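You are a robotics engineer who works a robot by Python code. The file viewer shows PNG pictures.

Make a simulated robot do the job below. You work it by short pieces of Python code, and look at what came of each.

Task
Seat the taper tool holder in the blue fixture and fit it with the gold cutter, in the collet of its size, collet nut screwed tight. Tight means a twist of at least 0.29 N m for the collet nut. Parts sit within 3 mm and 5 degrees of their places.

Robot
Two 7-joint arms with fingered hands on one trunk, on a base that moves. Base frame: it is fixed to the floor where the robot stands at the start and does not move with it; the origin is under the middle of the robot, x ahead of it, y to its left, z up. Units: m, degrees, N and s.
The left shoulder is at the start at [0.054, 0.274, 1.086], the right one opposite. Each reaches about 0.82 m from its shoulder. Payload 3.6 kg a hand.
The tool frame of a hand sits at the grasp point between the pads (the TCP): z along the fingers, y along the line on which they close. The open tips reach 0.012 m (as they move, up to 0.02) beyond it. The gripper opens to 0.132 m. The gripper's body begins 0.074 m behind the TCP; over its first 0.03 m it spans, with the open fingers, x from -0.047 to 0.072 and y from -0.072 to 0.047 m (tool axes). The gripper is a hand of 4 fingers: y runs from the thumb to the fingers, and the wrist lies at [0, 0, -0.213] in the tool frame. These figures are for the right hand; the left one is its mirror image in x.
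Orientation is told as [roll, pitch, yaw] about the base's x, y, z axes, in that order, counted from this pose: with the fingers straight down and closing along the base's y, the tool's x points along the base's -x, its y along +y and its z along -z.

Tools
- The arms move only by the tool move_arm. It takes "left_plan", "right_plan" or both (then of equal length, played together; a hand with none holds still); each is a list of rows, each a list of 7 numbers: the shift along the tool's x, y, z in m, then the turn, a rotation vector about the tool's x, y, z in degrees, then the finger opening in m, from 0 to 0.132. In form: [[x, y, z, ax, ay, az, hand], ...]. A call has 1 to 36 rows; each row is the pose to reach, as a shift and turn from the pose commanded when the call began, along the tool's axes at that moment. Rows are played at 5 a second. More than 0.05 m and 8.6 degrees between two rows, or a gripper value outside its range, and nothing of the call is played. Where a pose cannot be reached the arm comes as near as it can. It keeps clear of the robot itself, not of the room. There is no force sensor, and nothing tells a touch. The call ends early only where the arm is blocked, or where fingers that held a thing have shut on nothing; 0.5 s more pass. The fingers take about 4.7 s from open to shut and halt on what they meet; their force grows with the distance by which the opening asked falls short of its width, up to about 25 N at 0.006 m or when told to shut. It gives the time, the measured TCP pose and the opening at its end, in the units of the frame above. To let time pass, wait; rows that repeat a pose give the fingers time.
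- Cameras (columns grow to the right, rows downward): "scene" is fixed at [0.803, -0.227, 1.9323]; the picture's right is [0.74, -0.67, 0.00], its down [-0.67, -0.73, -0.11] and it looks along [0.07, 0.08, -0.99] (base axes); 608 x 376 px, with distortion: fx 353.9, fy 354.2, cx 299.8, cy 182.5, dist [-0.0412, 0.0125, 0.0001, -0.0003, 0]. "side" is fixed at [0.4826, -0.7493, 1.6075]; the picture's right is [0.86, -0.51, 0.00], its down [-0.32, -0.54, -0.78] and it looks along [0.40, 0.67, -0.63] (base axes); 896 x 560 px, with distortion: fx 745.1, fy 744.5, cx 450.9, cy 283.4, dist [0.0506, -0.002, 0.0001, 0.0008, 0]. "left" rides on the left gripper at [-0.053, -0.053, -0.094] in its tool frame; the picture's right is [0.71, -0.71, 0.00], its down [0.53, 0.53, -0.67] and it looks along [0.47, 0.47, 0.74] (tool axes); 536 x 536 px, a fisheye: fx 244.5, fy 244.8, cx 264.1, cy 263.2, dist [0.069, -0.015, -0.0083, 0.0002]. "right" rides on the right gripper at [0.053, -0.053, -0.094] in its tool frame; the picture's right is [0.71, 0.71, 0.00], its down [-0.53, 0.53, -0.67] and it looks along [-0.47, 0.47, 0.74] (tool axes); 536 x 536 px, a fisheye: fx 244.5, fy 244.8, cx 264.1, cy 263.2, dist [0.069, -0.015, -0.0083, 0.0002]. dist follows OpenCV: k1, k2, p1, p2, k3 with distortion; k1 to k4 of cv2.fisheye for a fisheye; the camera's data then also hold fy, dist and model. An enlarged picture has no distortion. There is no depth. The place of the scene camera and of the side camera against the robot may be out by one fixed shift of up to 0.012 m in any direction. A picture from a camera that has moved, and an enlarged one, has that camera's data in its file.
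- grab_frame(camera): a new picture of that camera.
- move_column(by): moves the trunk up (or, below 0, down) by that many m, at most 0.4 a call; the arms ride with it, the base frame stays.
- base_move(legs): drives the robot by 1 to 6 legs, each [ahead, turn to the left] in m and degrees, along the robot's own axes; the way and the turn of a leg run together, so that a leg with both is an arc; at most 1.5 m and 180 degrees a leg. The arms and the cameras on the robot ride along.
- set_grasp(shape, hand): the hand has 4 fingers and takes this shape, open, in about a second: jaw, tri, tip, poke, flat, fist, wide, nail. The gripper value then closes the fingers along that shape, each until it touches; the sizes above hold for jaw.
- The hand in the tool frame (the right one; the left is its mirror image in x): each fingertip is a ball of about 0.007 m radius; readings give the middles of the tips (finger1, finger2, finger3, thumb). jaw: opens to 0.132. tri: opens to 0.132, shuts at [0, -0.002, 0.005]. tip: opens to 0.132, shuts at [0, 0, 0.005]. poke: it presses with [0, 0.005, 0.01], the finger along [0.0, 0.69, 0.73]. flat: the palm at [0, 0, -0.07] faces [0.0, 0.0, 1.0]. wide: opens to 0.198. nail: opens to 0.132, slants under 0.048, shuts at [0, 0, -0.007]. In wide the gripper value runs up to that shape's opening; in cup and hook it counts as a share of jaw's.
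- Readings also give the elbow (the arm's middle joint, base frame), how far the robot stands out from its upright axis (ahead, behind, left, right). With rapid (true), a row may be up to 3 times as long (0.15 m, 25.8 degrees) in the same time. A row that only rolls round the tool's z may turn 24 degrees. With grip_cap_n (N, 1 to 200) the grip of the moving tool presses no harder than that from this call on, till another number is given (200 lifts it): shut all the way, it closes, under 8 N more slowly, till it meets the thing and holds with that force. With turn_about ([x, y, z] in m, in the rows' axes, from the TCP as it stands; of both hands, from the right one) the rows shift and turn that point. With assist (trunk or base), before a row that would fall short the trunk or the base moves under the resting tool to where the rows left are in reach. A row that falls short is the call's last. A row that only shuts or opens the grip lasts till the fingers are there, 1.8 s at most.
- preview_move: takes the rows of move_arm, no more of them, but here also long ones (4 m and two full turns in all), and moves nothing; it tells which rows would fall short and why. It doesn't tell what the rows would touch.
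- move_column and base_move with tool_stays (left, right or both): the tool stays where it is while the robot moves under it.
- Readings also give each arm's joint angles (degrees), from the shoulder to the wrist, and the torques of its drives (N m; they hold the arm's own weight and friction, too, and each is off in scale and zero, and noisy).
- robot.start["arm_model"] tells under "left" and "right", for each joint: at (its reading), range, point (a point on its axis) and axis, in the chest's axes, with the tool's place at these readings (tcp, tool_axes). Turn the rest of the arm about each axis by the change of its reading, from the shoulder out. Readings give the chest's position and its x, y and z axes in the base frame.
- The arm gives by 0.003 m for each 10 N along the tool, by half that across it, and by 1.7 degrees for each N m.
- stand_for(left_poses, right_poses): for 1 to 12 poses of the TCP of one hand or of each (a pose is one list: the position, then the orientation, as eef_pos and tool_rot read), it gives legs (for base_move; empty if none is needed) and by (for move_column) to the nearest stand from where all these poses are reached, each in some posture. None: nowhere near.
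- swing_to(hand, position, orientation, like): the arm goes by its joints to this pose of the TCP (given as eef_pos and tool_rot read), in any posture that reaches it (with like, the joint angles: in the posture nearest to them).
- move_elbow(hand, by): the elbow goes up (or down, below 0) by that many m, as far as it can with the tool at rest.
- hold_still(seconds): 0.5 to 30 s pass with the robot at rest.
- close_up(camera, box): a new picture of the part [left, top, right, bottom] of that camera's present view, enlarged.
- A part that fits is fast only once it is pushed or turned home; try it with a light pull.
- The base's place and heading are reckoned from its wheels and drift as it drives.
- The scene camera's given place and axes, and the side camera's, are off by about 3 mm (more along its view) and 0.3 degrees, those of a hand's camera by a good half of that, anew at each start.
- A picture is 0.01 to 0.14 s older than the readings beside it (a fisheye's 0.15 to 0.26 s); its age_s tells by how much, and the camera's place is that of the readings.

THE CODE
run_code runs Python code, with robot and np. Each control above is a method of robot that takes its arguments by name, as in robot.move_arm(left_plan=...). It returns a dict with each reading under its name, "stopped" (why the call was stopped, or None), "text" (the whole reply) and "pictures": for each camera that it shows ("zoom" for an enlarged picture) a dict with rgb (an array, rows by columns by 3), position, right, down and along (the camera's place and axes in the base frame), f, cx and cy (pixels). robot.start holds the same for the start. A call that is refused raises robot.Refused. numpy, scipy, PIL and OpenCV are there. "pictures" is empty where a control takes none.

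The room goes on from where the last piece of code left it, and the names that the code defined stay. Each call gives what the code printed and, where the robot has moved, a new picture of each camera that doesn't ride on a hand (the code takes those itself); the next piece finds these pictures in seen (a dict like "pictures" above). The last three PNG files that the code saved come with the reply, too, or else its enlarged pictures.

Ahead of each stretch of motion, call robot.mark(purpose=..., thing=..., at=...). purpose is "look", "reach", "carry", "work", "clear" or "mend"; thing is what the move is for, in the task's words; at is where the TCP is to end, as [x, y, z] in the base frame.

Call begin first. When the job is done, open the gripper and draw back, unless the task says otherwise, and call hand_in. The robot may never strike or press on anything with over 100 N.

Request:
begin()

```text
The code runs in /workdir/runs/start0.
time: 0.0
left_eef_pos: [0.4746, 0.0765, 1.156]
left_tool_rot: [0.0, 0.0, 0.0]
left_width: 0.132
left_shape: jaw
left_fingertips: [[-0.073, 0.0004, 0.0045], [0.0006, 0.0732, 0.0048], [0.0727, -0.0005, 0.0061], [-0.0005, -0.0729, 0.005]]
left_joint angles: [118.9, 34.1, -63.6, 62.6, -70.3, 115.2, -28.3]
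left_joint torques: [15.25, 4.9, 5.52, -0.1, 0.26, -0.1, -0.01]
left_elbow: [0.3285, 0.2887, 1.2401]
right_eef_pos: [0.4041, -0.2791, 1.1407]
right_tool_rot: [0.0, -0.1, -0.1]
right_width: 0.1319
right_shape: jaw
right_fingertips: [[0.0724, -0.0001, 0.0046], [-0.0002, 0.0715, 0.0046], [-0.0719, -0.0006, 0.005], [0.0001, -0.0727, 0.0044]]
right_joint angles: [110.5, 72.4, -61.9, 96.8, 119.7, -115.2, -32.0]
right_joint torques: [9.8, 1.38, 4.78, -0.87, -0.17, -0.3, -0.27]
right_elbow: [0.2489, -0.4815, 1.2186]
trunk travel left (down, up): [-0.336, 0.34]
robot x, y, heading: [-0.0013, 0.0023, 0.2]
stands out: [0.555, 0.25, 0.362, 0.549]
chest position: [0.0157, 0.0006, 1.0593]
chest axes: [[0.9974, 0.0, -0.072], [0.0, 1.0, 0.0], [0.072, 0.0, 0.9974]]
at 0 s; pictures: scene, side
```

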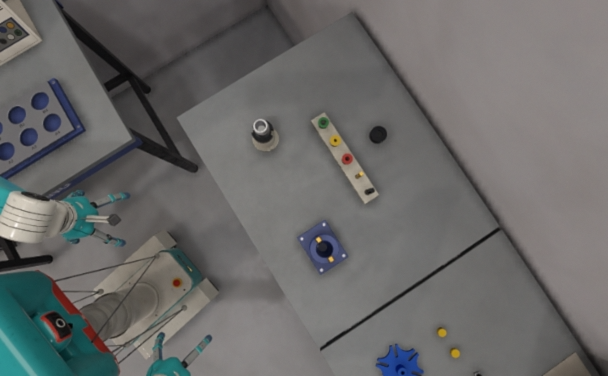

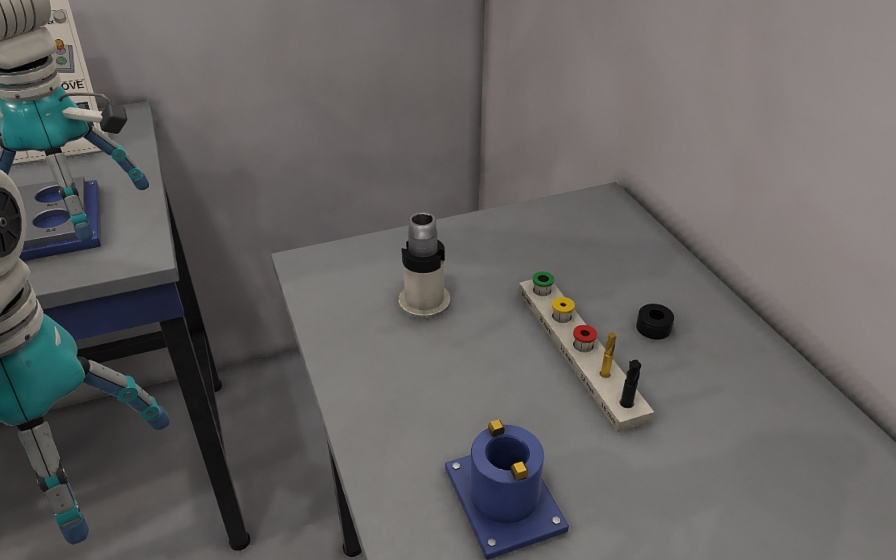

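```python
from PIL import Image
import cv2, json
print(robot.start.keys())
print({k:{kk:(vv if kk!='rgb' else vv.shape) for kk,vv in v.items()} for k,v in robot.start['pictures'].items()})
print(robot.start['arm_model'])
def save(p,name): Image.fromarray(np.asarray(p['rgb']).astype(np.uint8)).save(name)
Z={}
for n,b in dict(holder=[365,200,485,330],rack=[505,260,685,440],fix=[430,405,585,560]).items():
    r=robot.close_up(camera='side',box=b); Z['side_'+n]=r['pictures']['zoom']; save(Z['side_'+n],n+'.png')
    print({kk:(vv if kk!='rgb' else vv.shape) for kk,vv in Z['side_'+n].items()})
```

```text
dict_keys(['stopped', 'text', 'time', 'left_eef_pos', 'left_tool_rot', 'left_width', 'left_shape', 'left_fingertips', 'left_joint angles', 'left_joint torques', 'left_elbow', 'right_eef_pos', 'right_tool_rot', 'right_width', 'right_shape', 'right_fingertips', 'right_joint angles', 'right_joint torques', 'right_elbow', 'trunk travel left (down, up)', 'robot x, y, heading', 'stands out', 'chest position', 'chest axes', 'pictures', 'arm_model'])
{'scene': {'position': array([ 0.803 , -0.227 ,  1.9323]), 'right': array([ 0.7385, -0.6743,  0.    ]), 'down': array([-0.6701, -0.734 , -0.1105]), 'along': array([ 0.0745,  0.0816, -0.9939]), 'f': 353.9, 'cx': 299.8, 'cy': 182.5, 'fy': 354.2, 'dist': array([-0.0412,  0.0125,  0.0001, -0.0003,  0.    ]), 'model': 'radial', 'age_s': 0.019, 'rgb': (376, 608, 3)}, 'right': {'position': array([ 0.351 , -0.3337,  1.2335]), 'right': array([-7.077e-01,  7.065e-01,  3.000e-04]), 'down': array([0.5263, 0.5269, 0.6675]), 'along': array([ 0.4714,  0.4725, -0.7447]), 'f': 244.5, 'cx': 264.1, 'cy': 263.2, 'fy': 244.8, 'dist': array([ 0.069 , -0.015 , -0.0083,  0.0002]), 'model': 'fisheye', 'age_s': 0.185, 'rgb': (536, 536, 3)}, 'left': {'position':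 array([0.5273, 0.0239, 1.2506]), 'right': array([-0.7076, -0.7066,  0.002 ]), 'down': array([-0.5242,  0.5268,  0.6691]), 'along': array([-0.4739,  0.4723, -0.7432]), 'f': 244.5, 'cx': 264.1, 'cy': 263.2, 'fy': 244.8, 'dist': array([ 0.069 , -0.015 , -0.0083,  0.0002]), 'model': 'fisheye', 'age_s': 0.211, 'rgb': (536, 536, 3)}, 'side': {'position': array([ 0.4826, -0.7493,  1.6075]), 'right': array([ 0.8614, -0.508 ,  0.    ]), 'down': array([-0.3188, -0.5406, -0.7785]), 'along': array([ 0.3955,  0.6706, -0.6276]), 'f': 745.1, 'cx': 450.9, 'cy': 283.4, 'fy': 744.5, 'dist': array([ 0.0506, -0.002 ,  0.0001,  0.0008,  0.    ]), 'model': 'radial', 'age_s': 0.049, 'rgb': (560, 896, 3)}}
{'left': {'at': [118.94, 34.12, -63.61, 62.58, -70.29, 115.21, -28.29], 'range': [[-66.0, 170.0], [-23.0, 147.0], [-147.0, 147.0], [2.0, 144.0], [-164.0, 164.0], [-115.0, 115.0], [-172.0, 172.0]], 'point': [[0.0189, 0.2146, 0.0014], [0.0364, 0.2738, 0.03], [0.1147, 0.2871, 0.0795], [0.2978, 0.2896, 0.202], [0.3559, 0.2329, 0.2545], [0.4336, 0.0769, 0.3438], [0.4376, 0.0769, 0.2889]], 'axis': [[0.0003, -0.9553, -0.2955], [-0.4847, -0.2586, 0.8356], [-0.8367, -0.1414, -0.5291], [0.5476, -0.1931, -0.8142], [-0.3968, 0.7967, -0.4558], [0.8782, 0.474, 0.0639], [-0.0725, -0.0001, 0.9974]], 'slides': [False, False, False, False, False, False, False], 'tcp': [0.4491, 0.0769, 0.1314], 'tool_axes': [[-0.9974, 0.0, -0.0725], [0.0, 1.0, 0.0001], [0.0725, 0.0001, -0.9974]]}, 'right': {'at': [110.46, 72.4, -61.94, 96.83, 119.66, -115.23, -31.97], 'range': [[-66.0, 170.0], [-23.0, 147.0], [-147.0, 147.0], [2.0, 144.0], [-164.0, 164.0], [-115.0, 115.0], [-172.0, 172.0]], 'point': [[0.0189, -0.2145, 0.0015], [0.0377, -0.2746, 0.0274], [0.0877, -0.3425, 0.068], [0.2193, -0.481, 0.1777], [0.2777, -0.4289, 0.2344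], [0.3653, -0.2785, 0.3244], [0.3693, -0.2786, 0.2696]], 'axis': [[-0.0003, -0.9553, 0.2955], [0.3504, -0.2769, -0.8947], [0.5341, -0.7257, 0.4338], [-0.6711, -0.0519, 0.7395], [0.447, 0.7675, 0.4595], [0.8461, -0.5295, 0.0615], [0.0723, -0.0003, -0.9974]], 'slides': [False, False, False, False, False, False, False], 'tcp': [0.3807, -0.2786, 0.1121], 'tool_axes': [[-0.9974, 0.0, -0.0723], [0.0, 1.0, -0.0003], [0.0723, -0.0003, -0.9974]]}}
{'position': array([ 0.4826, -0.7493,  1.6075]), 'right': array([ 0.8614, -0.508 ,  0.    ]), 'down': array([-0.3188, -0.5406, -0.7785]), 'along': array([ 0.3955,  0.6706, -0.6276]), 'f': 3226.9, 'cx': 560.1, 'cy': 361.1, 'age_s': 0.049, 'rgb': (563, 896, 3)}
{'position': array([ 0.4826, -0.7493,  1.6075]), 'right': array([ 0.8614, -0.508 ,  0.    ]), 'down': array([-0.3188, -0.5406, -0.7785]), 'along': array([ 0.3955,  0.6706, -0.6276]), 'f': 2335.0, 'cx': -1.3, 'cy': 73.2, 'age_s': 0.049, 'rgb': (563, 896, 3)}
{'position': array([ 0.4826, -0.7493,  1.6075]), 'right': array([ 0.8614, -0.508 ,  0.    ]), 'down': array([-0.3188, -0.5406, -0.7785]), 'along': array([ 0.3955,  0.6706, -0.6276]), 'f': 2732.0, 'cx': 241.2, 'cy': -444.9, 'age_s': 0.049, 'rgb': (563, 896, 3)}
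at 0 s; pictures: holder.png, rack.png, fix.png
```

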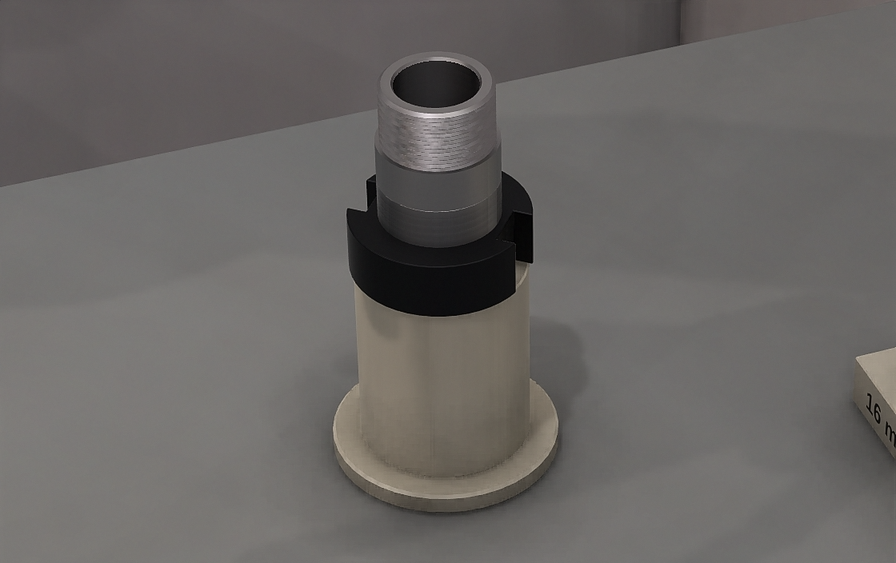

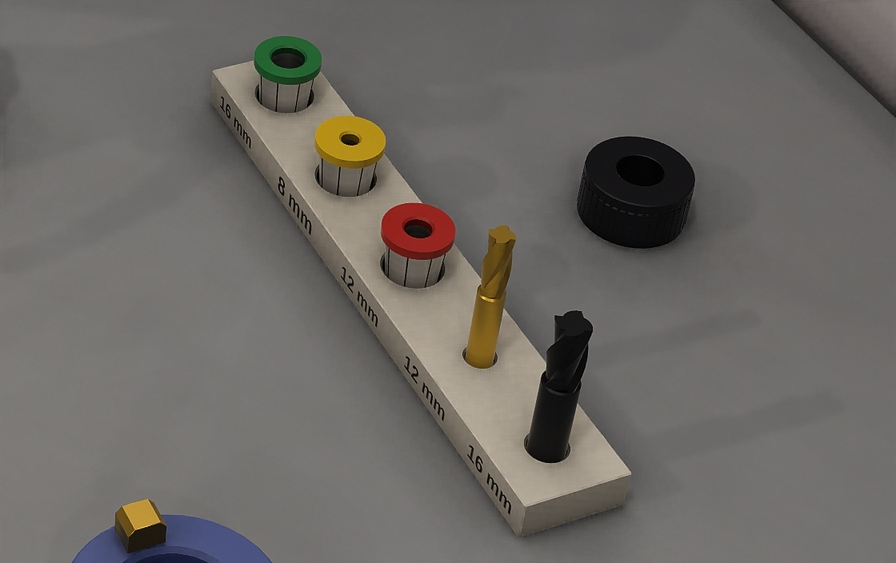

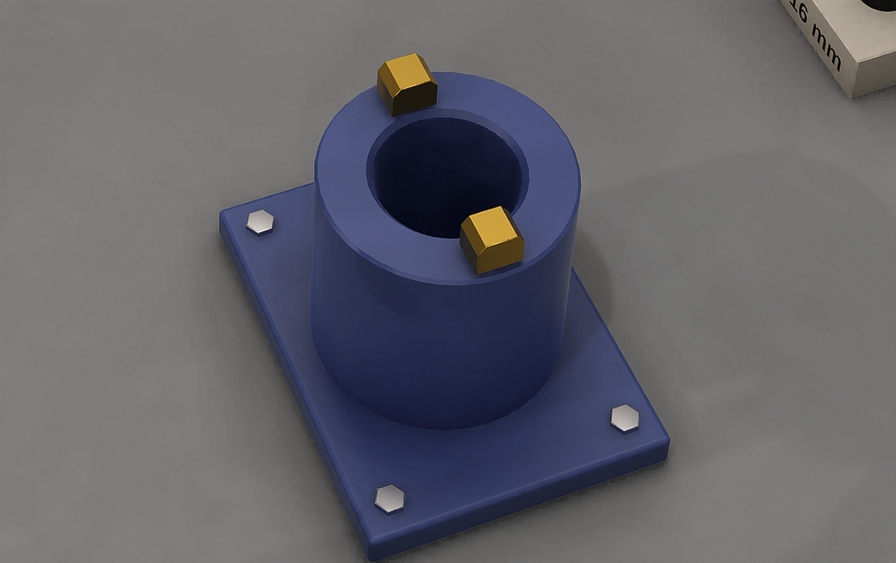

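```python
for n,b in dict(holder=[235,105,295,165],rack=[300,105,400,210],fix=[290,215,355,280]).items():
    r=robot.close_up(camera='scene',box=b); Z['scene_'+n]=r['pictures']['zoom']; save(Z['scene_'+n],'s'+n+'.png')
    print({kk:(vv if kk!='rgb' else vv.shape) for kk,vv in Z['scene_'+n].items()})
```

```text
{'position': array([ 0.803 , -0.227 ,  1.9323]), 'right': array([ 0.7385, -0.6743,  0.    ]), 'down': array([-0.6701, -0.734 , -0.1105]), 'along': array([ 0.0745,  0.0816, -0.9939]), 'f': 2222.4, 'cx': 522.9, 'cy': 487.5, 'age_s': 0.019, 'rgb': (378, 608, 3)}
{'position': array([ 0.803 , -0.227 ,  1.9323]), 'right': array([ 0.7385, -0.6743,  0.    ]), 'down': array([-0.6701, -0.734 , -0.1105]), 'along': array([ 0.0745,  0.0816, -0.9939]), 'f': 1268.2, 'cx': 123.0, 'cy': 278.8, 'age_s': 0.019, 'rgb': (378, 608, 3)}
{'position': array([ 0.803 , -0.227 ,  1.9323]), 'right': array([ 0.7385, -0.6743,  0.    ]), 'down': array([-0.6701, -0.734 , -0.1105]), 'along': array([ 0.0745,  0.0816, -0.9939]), 'f': 2045.9, 'cx': 171.9, 'cy': -187.9, 'age_s': 0.019, 'rgb': (378, 608, 3)}
at 0 s; pictures: sholder.png, srack.png, sfix.png
```

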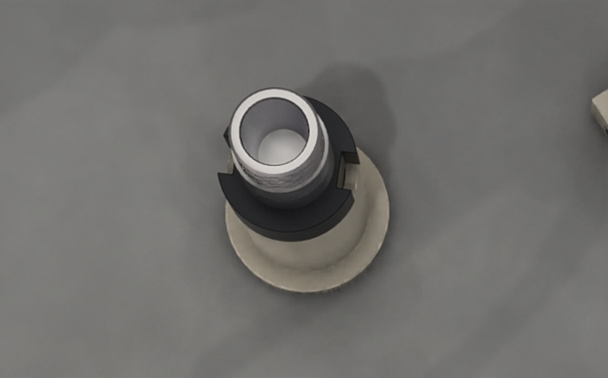

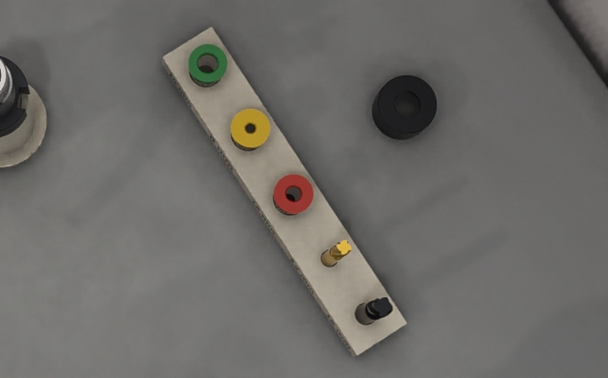

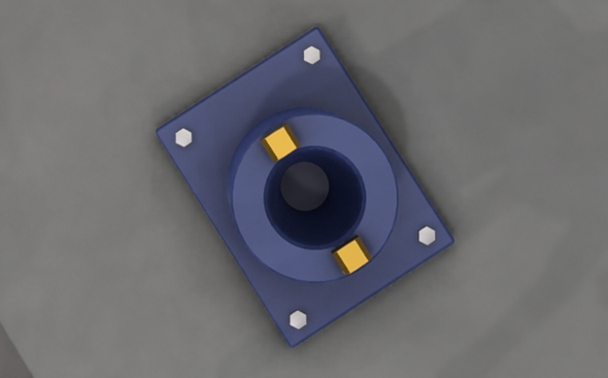

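```python
def axes(p):
    R=np.stack([p['right'],p['down'],p['along']],1).astype(float)
    U,_,Vt=np.linalg.svd(R); return U@Vt
def ray(p,uv):
    K=np.array([[p['f'],0,p['cx']],[0,p.get('fy',p['f']),p['cy']],[0,0,1.]])
    u=np.array(uv,float).reshape(1,1,2)
    if p.get('model')=='fisheye': n=cv2.fisheye.undistortPoints(u,K,np.array(p['dist'],float)).ravel()
    elif 'dist' in p: n=cv2.undistortPoints(u,K,np.array(p['dist'],float)).ravel()
    else: n=np.array([(uv[0]-p['cx'])/p['f'],(uv[1]-p['cy'])/p['f']])
    d=axes(p)@np.array([n[0],n[1],1]); return np.array(p['position'],float),d/np.linalg.norm(d)
def proj(p,X):
    X=np.atleast_2d(np.array(X,float)); c=(X-p['position'])@axes(p)
    K=np.array([[p['f'],0,p['cx']],[0,p.get('fy',p['f']),p['cy']],[0,0,1.]])
    if p.get('model')=='fisheye': return cv2.fisheye.projectPoints(c.reshape(-1,1,3),np.zeros(3),np.zeros(3),K,np.array(p['dist'],float))[0].reshape(-1,2)
    return cv2.projectPoints(c,np.zeros(3),np.zeros(3),K,np.array(p.get('dist',np.zeros(5)),float))[0].reshape(-1,2)
def tri(*obs):
    A=np.zeros((3,3));b=np.zeros(3);rs=[ray(p,uv) for p,uv in obs]
    for o,d in rs:
        M=np.eye(3)-np.outer(d,d);A+=M;b+=M@o
    X=np.linalg.solve(A,b)
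    return X,[np.linalg.norm(np.cross(X-o,d)) for o,d in rs]
def onz(p,uv,z):
    o,d=ray(p,uv); return o+d*(z-o[2])/d[2]
np.set_printoptions(precision=4,suppress=True)
pts=[('holder','top',(436,83),(274,131)),
('rack','green',(287.5,57),(207.5,63)),('rack','yellow',(350.5,138),(250.5,128)),('rack','red',(418.5,227),(293.5,193.5)),
('rack','goldtop',(502,233),(343.5,246.5)),('rack','blacktop',(573,321),(380,306)),('rack','nut',(640,169),(407,103)),
('rack','c1',(524,504),(357,355)),('rack','c2',(631,473),(407,323)),('rack','c3',(212,70),(163,57)),
('fix','key1',(406.5,69),(281,143)),('fix','key2',(492,224),(352,255.5)),
('fix','b1',(260,220),(183.5,137.5)),('fix','b2',(390,497),(298,319.5)),('fix','b3',(625,416),(427,235.5)),('fix','ctr',(447.5,173),(315,197))]
for g,n,a,b in pts:
    X,e=tri((Z['side_'+g],a),(Z['scene_'+g],b)); print(n,X,np.array(e))
for n in ['left','right']: save(robot.start['pictures'][n],n+'.png')
```

```text
top [0.8963 0.032  1.013 ] [0.0002 0.0002]
green [ 1.0541 -0.0563  0.9024] [0. 0.]
yellow [ 1.0428 -0.121   0.9031] [0.0001 0.0001]
red [ 1.0316 -0.1851  0.9031] [0.0003 0.0003]
goldtop [ 1.0211 -0.2441  0.9514] [0.0005 0.0005]
blacktop [ 1.0108 -0.2976  0.9516] [0.0016 0.0016]
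nut [ 1.159  -0.1927  0.8863] [0.0004 0.0004]
c1 [ 0.9825 -0.3186  0.8802] [0.0003 0.0003]
c2 [ 1.0319 -0.3275  0.8791] [0.0004 0.0004]
c3 [ 1.035  -0.0228  0.8789] [0.0005 0.0005]
key1 [ 0.8082 -0.2974  0.9574] [0.0001 0.0001]
key2 [ 0.7977 -0.3583  0.9568] [0.0002 0.0002]
b1 [ 0.7738 -0.2678  0.8728] [0. 0.]
b2 [ 0.7553 -0.3745  0.8722] [0.0002 0.0002]
b3 [ 0.8324 -0.3881  0.8728] [0.0004 0.0004]
ctr [ 0.8032 -0.3281  0.9438] [0.0002 0.0002]
at 0 s; pictures: left.png, right.png
```

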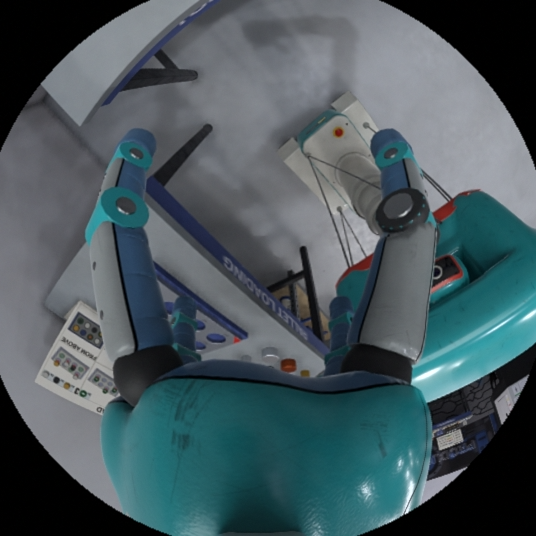

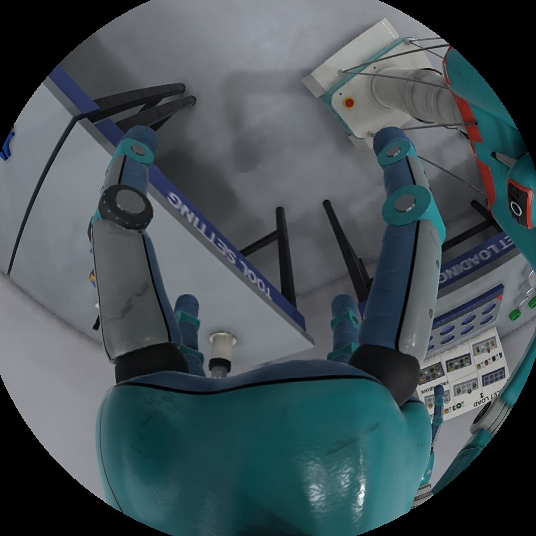

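```python
S0=robot.start['pictures']
print('corner',tri((S0['scene'],(177.5,117.5)),(S0['side'],(272,255))))
print('corner2',tri((S0['scene'],(353,12)),(S0['side'],(616,182))))
for uv in [(177.5,117.5),(320,349),(335,376),(500,228),(353,12)]: print(uv,onz(S0['scene'],uv,0.86))
print('other table',tri((S0['scene'],(133,136)),(S0['side'],(177,266))))
for uv in [(133,136),(30,198),(55,0)]: print(uv,onz(S0['scene'],uv,0.86))
for uv in [(164,231),(219,293),(145,358),(95,288)]: print('base',uv,onz(S0['scene'],uv,0.1),onz(S0['scene'],uv,0.25))
for uv in [(183,88),(192,101),(280,208),(327,201),(305,78),(388,18)]: print('rc',uv,onz(S0['right'],uv,0.0),onz(S0['right'],uv,0.15))
P=dict(holder=[0.8963,0.032,0.99],holderup=[0.8963,0.032,1.10],fixup=[0.803,-0.328,1.12],fix=[0.803,-0.328,0.99],red=[1.0316,-0.1851,0.897],gold=[1.021,-0.244,0.92],nut=[1.159,-0.1927,0.875],nutup=[1.12,-0.1927,1.0])
for hand in ['right','left']:
    r=robot.stand_for(**{hand+'_poses':[v+[0,0,0] for v in P.values()]}); print(hand,r['text'])
r=robot.stand_for(right_poses=[P['nut']+[0,0,0]]); print(r['text'])
im=Image.fromarray(S0['scene']['rgb']).resize((1216,752),Image.LANCZOS); im.save('a.png')
```

```text
corner (array([0.7371, 0.2735, 0.8544]), [np.float64(0.001249525910158178), np.float64(0.0012495259101581776)])
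corner2 (array([1.3876, 0.158 , 0.8576]), [np.float64(0.0014854688355494263), np.float64(0.0014854688355497646)])
(177.5, 117.5) [0.7386 0.2703 0.86  ]
(320, 349) [ 0.5973 -0.5399  0.86  ]
(335, 376) [ 0.5778 -0.6255  0.86  ]
(500, 228) [ 1.2398 -0.6529  0.86  ]
(353, 12) [1.3876 0.1563 0.86  ]
other table (array([0.5936, 0.3249, 0.8526]), [np.float64(0.002305604329112562), np.float64(0.002305604329112521)])
(133, 136) [0.5973 0.32   0.86  ]
(30, 198) [0.2343 0.3884 0.86  ]
(55, 0) [0.6942 0.8585 0.86  ]
base (164, 231) [0.2529 0.2103 0.1   ] [0.2979 0.1745 0.25  ]
base (219, 293) [ 0.2591 -0.2161  0.1   ] [ 0.3036 -0.217   0.25  ]
base (145, 358) [-0.2286 -0.2066  0.1   ] [-0.1441 -0.2082  0.25  ]
base (95, 288) [-0.1994  0.2292  0.1   ] [-0.1173  0.1918  0.25  ]
rc (183, 88) [ 0.6298 -0.5843  0.    ] [ 0.5959 -0.5538  0.15  ]
rc (192, 101) [ 0.6512 -0.5102  0.    ] [ 0.6147 -0.4888  0.15  ]
rc (280, 208) [0.7692 0.2141 0.    ] [0.7184 0.1475 0.15  ]
rc (327, 201) [0.5442 0.3661 0.    ] [0.5207 0.281  0.15  ]
rc (305, 78) [ 0.2141 -0.2104  0.    ] [ 0.2308 -0.2254  0.15  ]
rc (388, 18) [-0.3047 -0.2028 -0.    ] [-0.225  -0.2187  0.15  ]
right legs: [[0.0, 9.5], [0.4562, 0.0], [0.0, 50.5]]
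by: 0.0
left legs: [[0.0, -26.6], [0.5031, 0.0], [0.0, -33.4]]
by: 0.1
legs: [[0.525, 0.0], [0.0, 30.0]]
by: 0.1
at 0 s; pictures: scene, side, a.png
```

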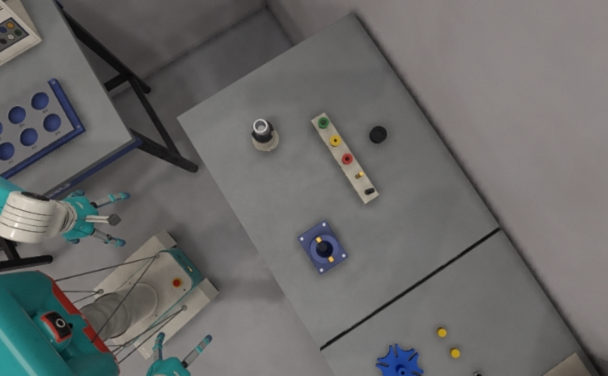

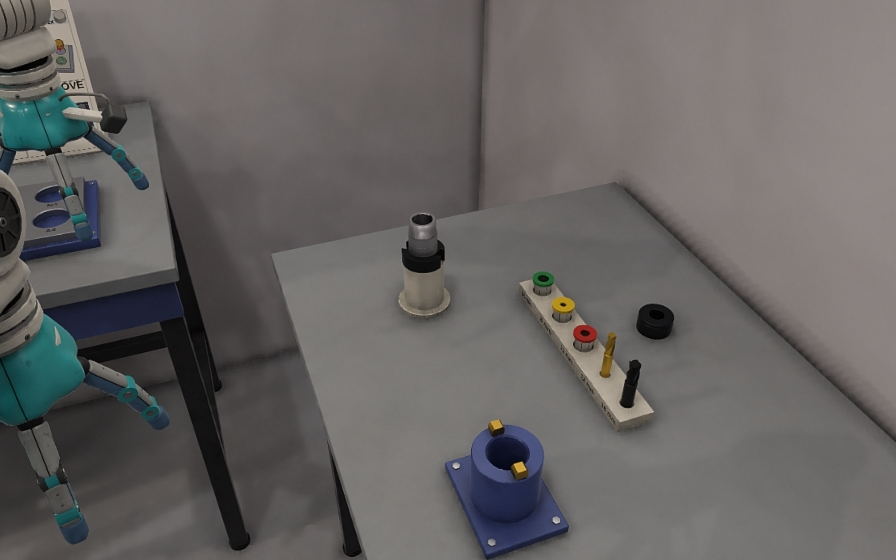

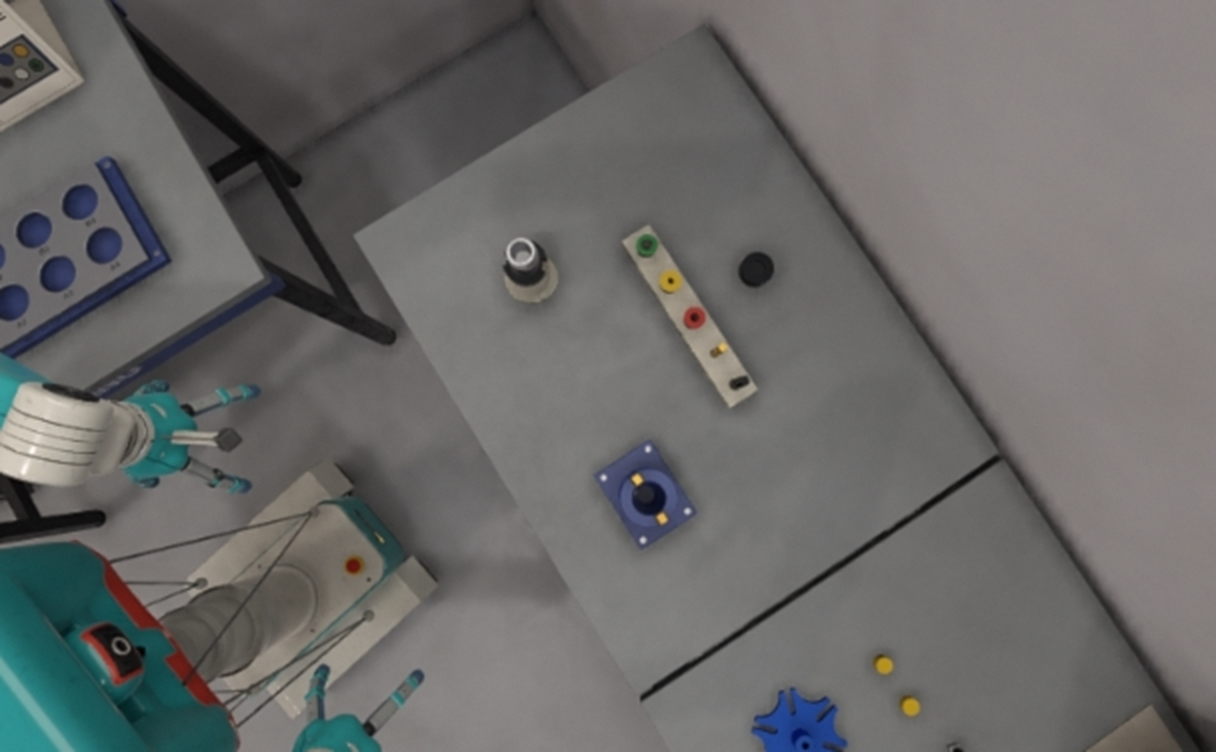

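```python
def zoom(cam,X,w=None):
    p=S0[cam]; uv=proj(p,X)[0]
    H,W=p['rgb'].shape[:2]
    if w is None: w=W/6
    h=w*H/W
    l=np.clip(uv[0]-w/2,0,W-w); t=np.clip(uv[1]-h/2,0,H-h)
    return robot.close_up(camera=cam,box=[int(round(l)),int(round(t)),int(round(l+w)),int(round(t+h))])['pictures']['zoom']
def bright(p,name,g=0.6,crop=None,s=1):
    a=(255*(np.asarray(p['rgb'])/255.)**g).astype(np.uint8)
    im=Image.fromarray(a)
    if crop: im=im.crop(crop)
    if s!=1: im=im.resize((int(im.width*s),int(im.height*s)),Image.BICUBIC)
    if name: im.save(name)
    return im
Z['side_red']=zoom('side',[1.027,-0.215,0.905]); bright(Z['side_red'],'a.png',0.8)
Z['side_nut']=zoom('side',[1.159,-0.1927,0.875]); bright(Z['side_nut'],'b.png',0.5,(298,150,598,410),3)
Z['scene_nut']=zoom('scene',[1.159,-0.1927,0.875])
Z['scene_red']=zoom('scene',[1.027,-0.215,0.905])
bright(Z['scene_holder'],'c.png',0.5,(200,70,400,300),4)
```

```text
at 0 s; pictures: a.png, b.png, c.png
```

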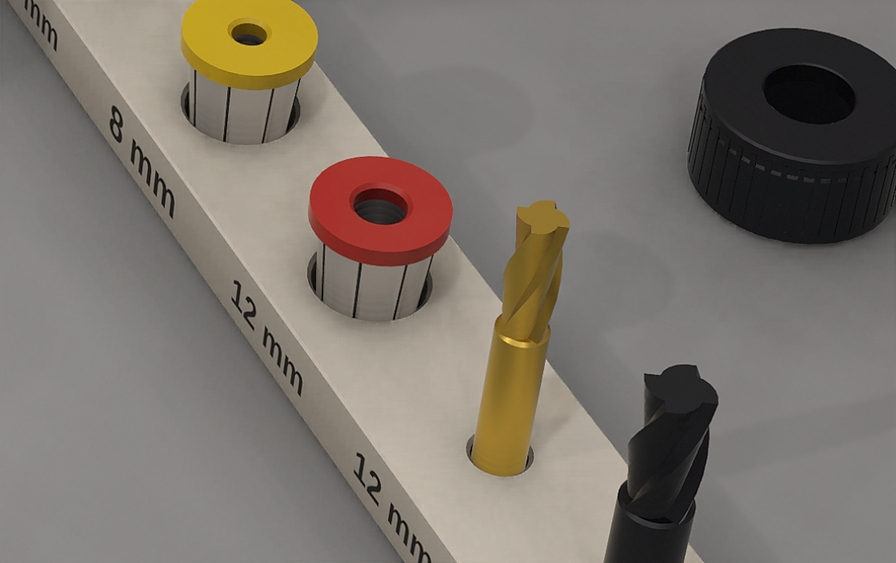

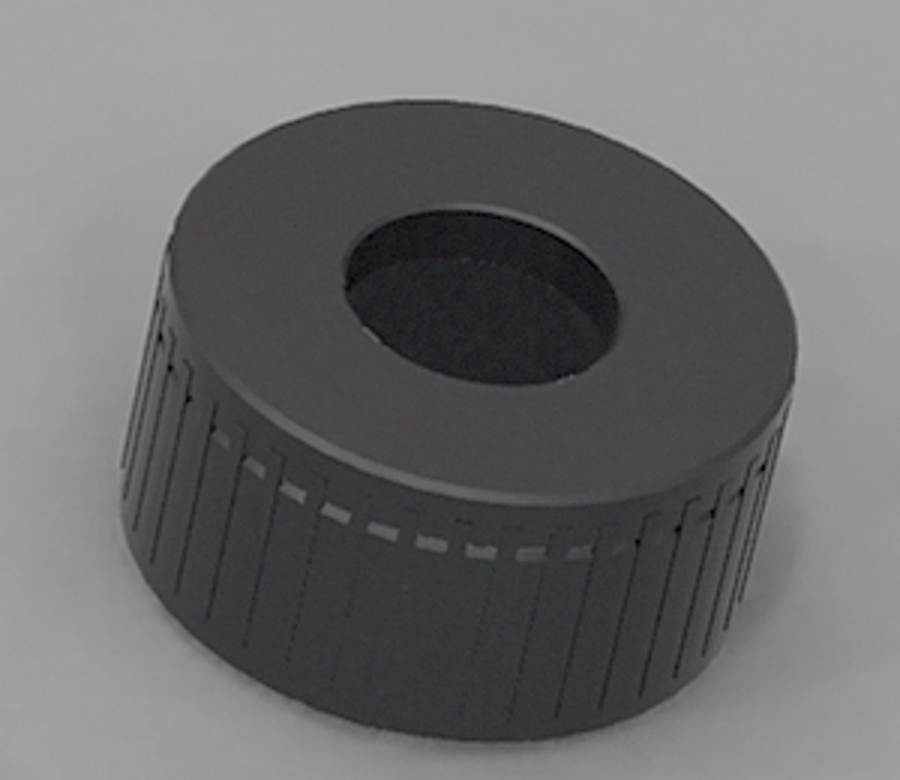

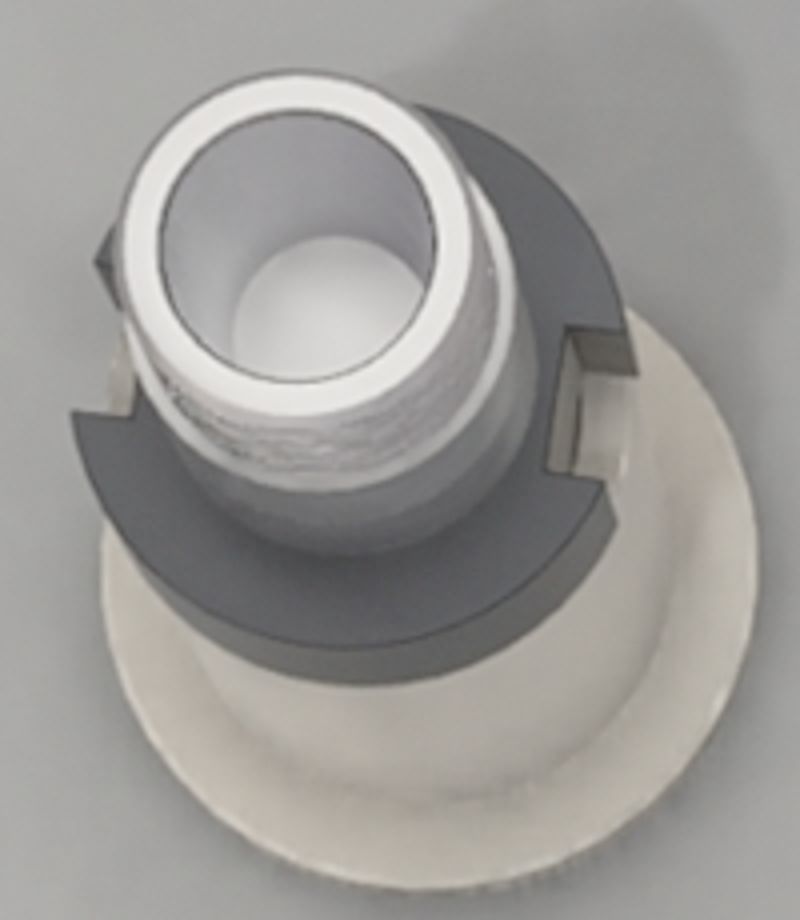

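```python
from scipy.optimize import least_squares
from scipy.spatial.transform import Rotation as Rot
from scipy.ndimage import map_coordinates, gaussian_filter
def circ(c,r,a0=0,a1=360,n=72):
    a=np.radians(np.linspace(a0,a1,n)); return np.array(c)+np.stack([r*np.cos(a),r*np.sin(a),0*a],1)
def overlay(p,curves,name,crop=None,s=2,g=0.6):
    if crop is None: crop=(0,0,p['rgb'].shape[1],p['rgb'].shape[0])
    im=np.array(bright(p,None,g,crop,s))
    for C in curves:
        for u in proj(p,C):
            q=((u-np.array(crop[:2])+0.5)*s-0.5)
            cv2.circle(im,(int(q[0]*16),int(q[1]*16)),16,(0,255,0),-1,cv2.LINE_AA,4)
    if name: Image.fromarray(im).save(name)
    return im
sh,ch=Z['side_holder'],Z['scene_holder']
cc=lambda u,v:(200+(u+.5)/4-.5,70+(v+.5)/4-.5)
A,e=tri((sh,(346.5,208.5)),(ch,cc(71,411)));print(A,e)
B,e=tri((sh,(516,242)),(ch,cc(604,479)));print(B,e)
C,e=tri((sh,(533,214)),(ch,cc(627,329)));print(C,e)
D,e=tri((sh,(366.5,179)),(ch,cc(94,262)));print(D,e)
for z in [0.96]:
    a,b,c,d=[onz(ch,cc(*q),z) for q in [(71,411),(604,479),(627,329),(94,262)]]
    print(np.degrees(np.arctan2(*(b-a)[[1,0]])),np.degrees(np.arctan2(*(c-d)[[1,0]])),np.linalg.norm(a-d),np.linalg.norm(b-c),(a+b+c+d)/4,np.linalg.norm(a-c))
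    a,b,c,d=[onz(sh,q,z) for q in [(346.5,208.5),(516,242),(533,214),(366.5,179)]]
    print(np.degrees(np.arctan2(*(b-a)[[1,0]])),np.degrees(np.arctan2(*(c-d)[[1,0]])),np.linalg.norm(a-d),np.linalg.norm(b-c),(a+b+c+d)/4)
hx,hy=0.8963,0.032
overlay(sh,[circ([hx,hy,z],r) for z,r in [(1.013,.015),(1.013,.0188),(0.992,.021),(0.961,.0315),(0.941,.0315),(0.864,.041),(0.858,.041)]],'a.png',(300,30,600,530),2)
overlay(Z['side_red'],[circ([1.0316,-0.1851,z],r) for z,r in [(0.9031,.0165),(0.8985,.0165),(0.8795,0.015)]]+[circ([1.0211,-0.2441,z],r,n=24) for z,r in [(0.9514,.006),(0.92,.006),(0.8795,0.0075)]],'b.png',(280,130,620,500),3)
overlay(Z['side_nut'],[circ([1.159,-0.1927,z],r) for z,r in [(0.8863,.026),(0.8863,.011),(0.859,0.026)]],'c.png',(298,150,598,410),3)
```

```text
[0.8702 0.0498 0.9604] [np.float64(0.000426195462739251), np.float64(0.000426195462739011)]
[0.9093 0.0034 0.9613] [np.float64(5.480001376418573e-05), np.float64(5.480001376415957e-05)]
[0.9226 0.0146 0.9608] [np.float64(0.00010025377440346664), np.float64(0.00010025377440341341)]
[0.8834 0.0605 0.9613] [np.float64(0.0003099599191294249), np.float64(0.00030995991912935087)]
-49.81236851308134 -49.71865634769667 0.017219978202827512 0.017319363162262756 [0.8966 0.0322 0.96  ] 0.06279440534499871
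-48.73322771176091 -50.03272490425416 0.018181581136484316 0.016802204630160227 [0.8968 0.0333 0.96  ]
at 0 s; pictures: a.png, b.png, c.png
```

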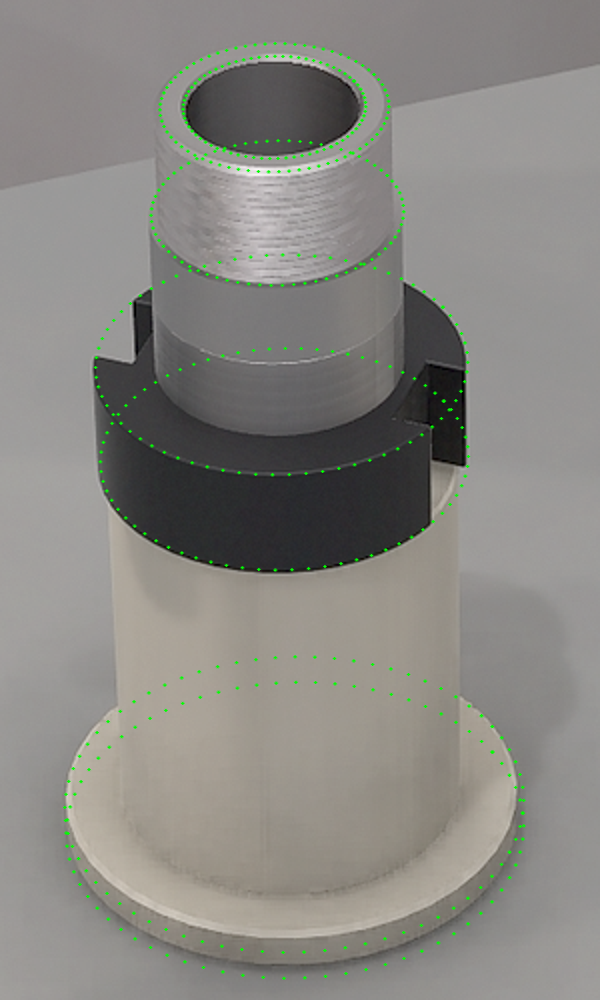

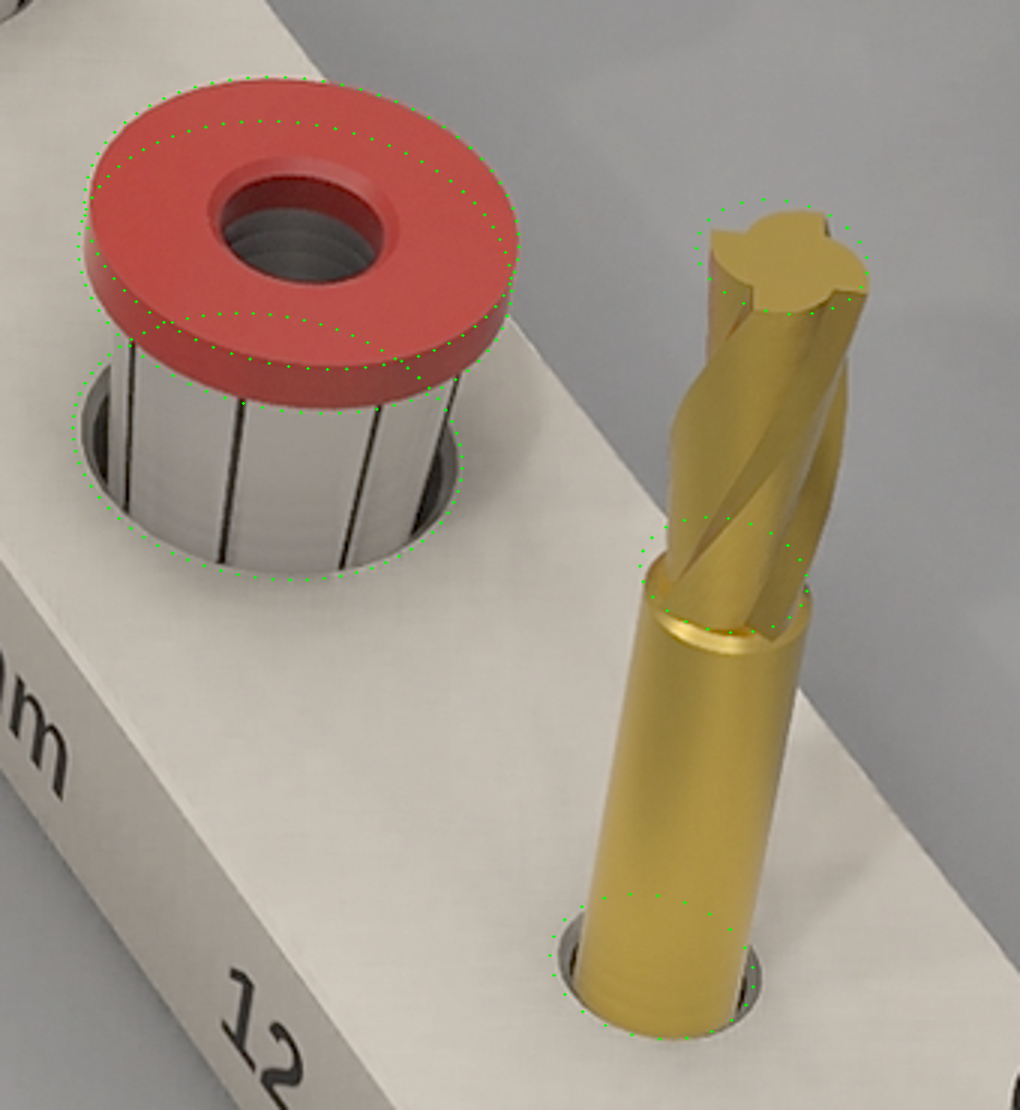

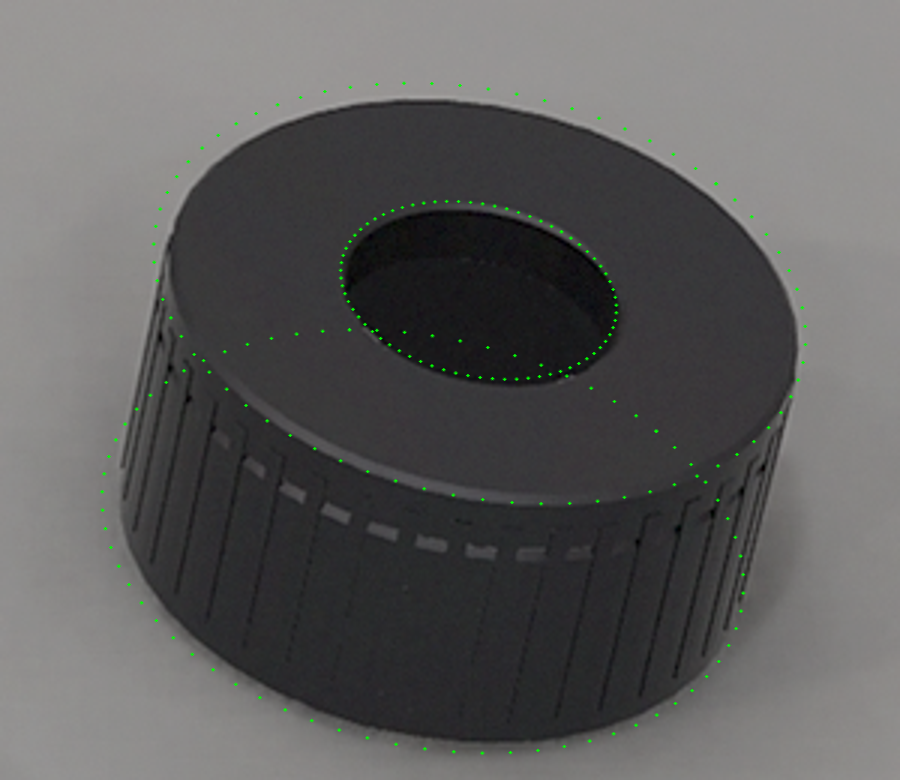

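```python
R0=np.diag([-1.,1,-1])
def Rtool(rpy): return Rot.from_euler('xyz',rpy,degrees=True).as_matrix()@R0
def tips(r,h): return np.array(r[h+'_eef_pos'])+np.array(r[h+'_fingertips'])@Rtool(r[h+'_tool_rot']).T
def ball(p,c,r=0.007,n=24):
    d=np.array(c)-p['position'];d/=np.linalg.norm(d);a=np.cross(d,[0.3,0.2,1]);a/=np.linalg.norm(a);b=np.cross(d,a)
    t=np.linspace(0,2*np.pi,n,endpoint=False);return np.vstack([c+r*(np.outer(np.cos(t),a)+np.outer(np.sin(t),b)),c])
st=robot.start
rows=[]
for cam in ['side','scene']:
    row=[]
    for h,i in [('left',0),('left',3),('right',1),('right',2)]:
        X=tips(st,h)[i]; z=zoom(cam,X); Z[f'{cam}_{h}{i}']=z; u=proj(z,X)[0]; print(cam,h,i,X,u)
        w=150 if cam=='side' else 75
        crop=(int(u[0]-w),int(u[1]-w),int(u[0]-w)+2*w,int(u[1]-w)+2*w)
        row.append(overlay(z,[ball(z,X)],None,crop,150/w))
    rows.append(np.hstack(row))
Image.fromarray(np.vstack(rows)).save('a.png')
overlay(S0['left'],[ball(S0['left'],X) for X in tips(st,'left')],'b.png',None,2,0.9)
```

```text
side left 0 [0.5476 0.0769 1.1515] [443.9658 281.679 ]
side left 3 [0.4751 0.0036 1.151 ] [443.1136 281.9705]
side right 1 [ 0.4044 -0.2076  1.1361] [235.2902 280.0927]
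side right 2 [ 0.476  -0.2798  1.1358] [446.4655 281.9492]
scene left 0 [0.5476 0.0769 1.1515] [305.1478 187.619 ]
scene left 3 [0.4751 0.0036 1.151 ] [304.5554 188.4166]
scene right 1 [ 0.4044 -0.2076  1.1361] [306.4732 187.8807]
scene right 2 [ 0.476  -0.2798  1.1358] [304.4642 186.7743]
at 0 s; pictures: a.png, b.png
```

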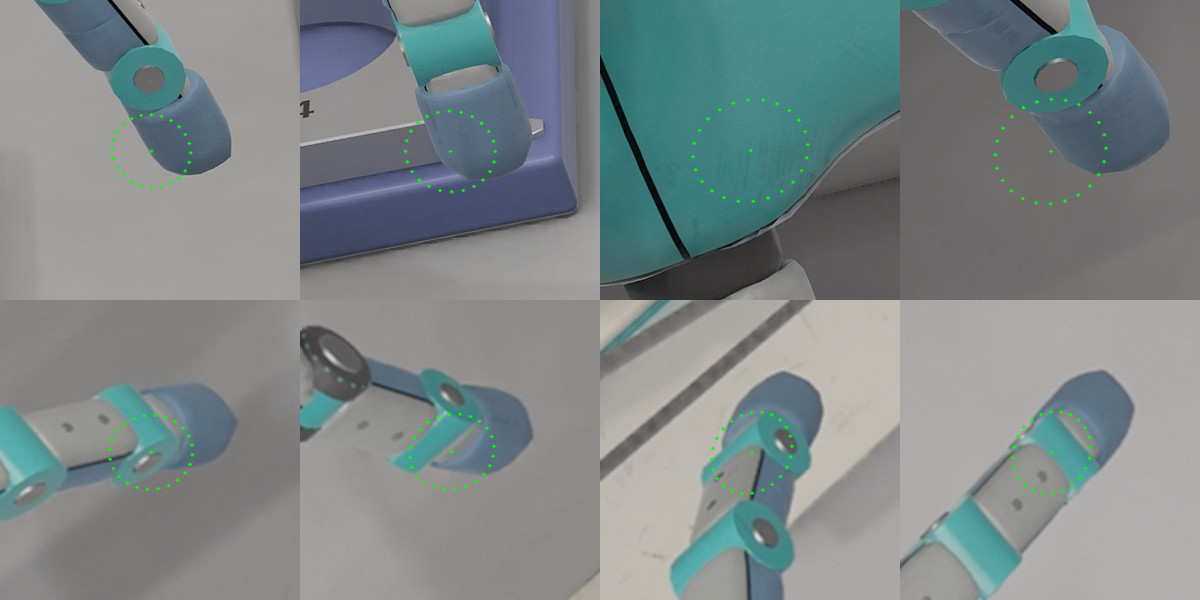

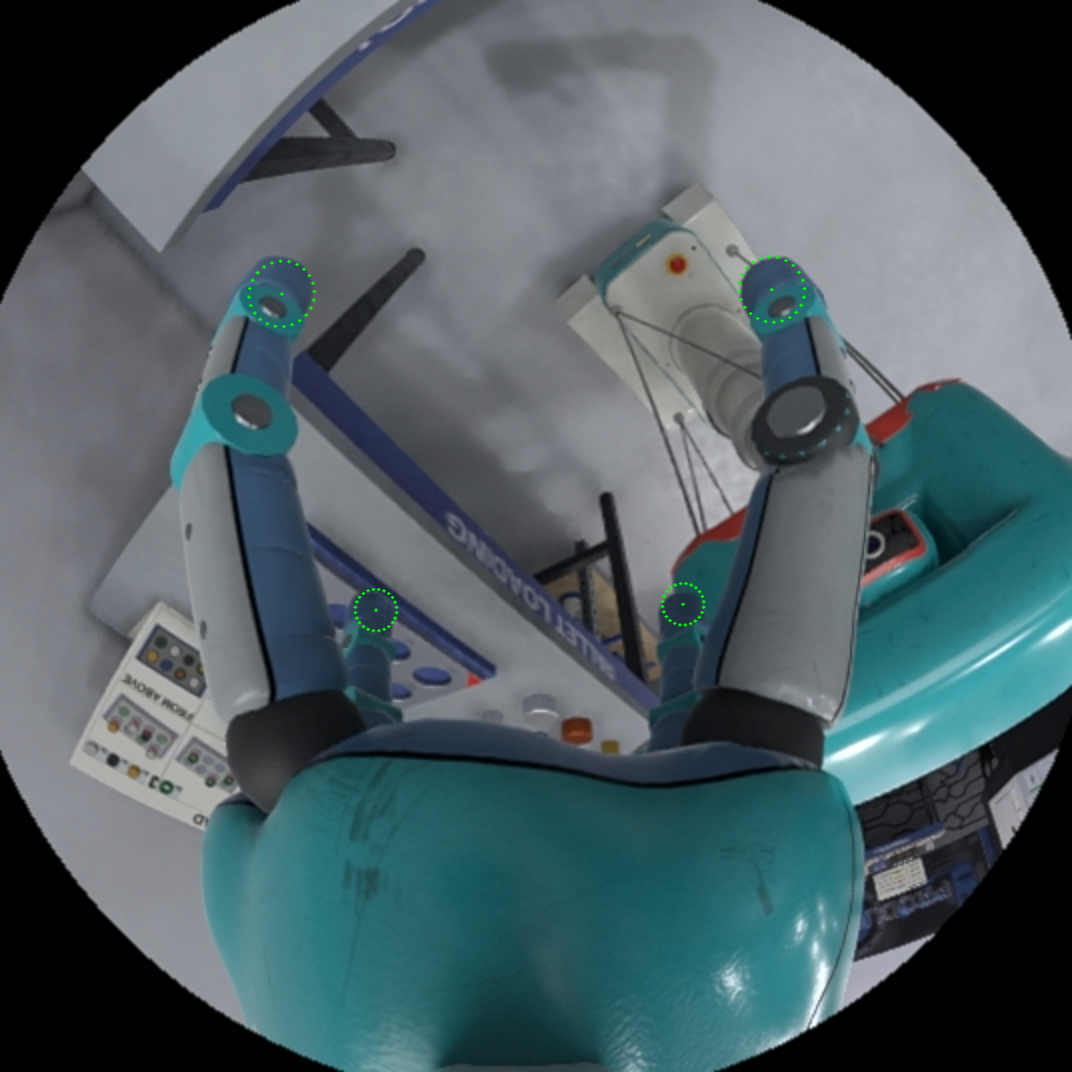

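```python
AM=robot.start['arm_model']
def fk(h,q,full=False):
    m=AM[h];R=np.eye(3);t=np.zeros(3);P_=[];A_=[]
    for i in range(7):
        p=np.array(m['point'][i]);a=np.array(m['axis'][i]);a=a/np.linalg.norm(a)
        P_.append(R@p+t);A_.append(R@a)
        Ri=Rot.from_rotvec(a*np.radians(q[i]-m['at'][i])).as_matrix()
        t=t+R@(p-Ri@p);R=R@Ri
    X=R@np.array(m['tcp'])+t;RT=R@np.array(m['tool_axes']).T
    return (X,RT,np.array(P_),np.array(A_)) if full else (X,RT)
Rc=np.array(st['chest axes']).T; pc=np.array(st['chest position'])
X,RT=fk('left',st['left_joint angles']); print(Rc@X+pc,Rc@RT, Rc@RT.T)
```

```text
[0.4731 0.0774 1.1577] [[-1.      0.0006  0.0001]
 [ 0.0006  1.      0.0002]
 [-0.0001  0.0002 -1.    ]] [[-0.9897  0.0006 -0.1437]
 [ 0.0006  1.      0.0002]
 [ 0.1437  0.0002 -0.9897]]
at 0 s; pictures: none, as the robot has not moved
```

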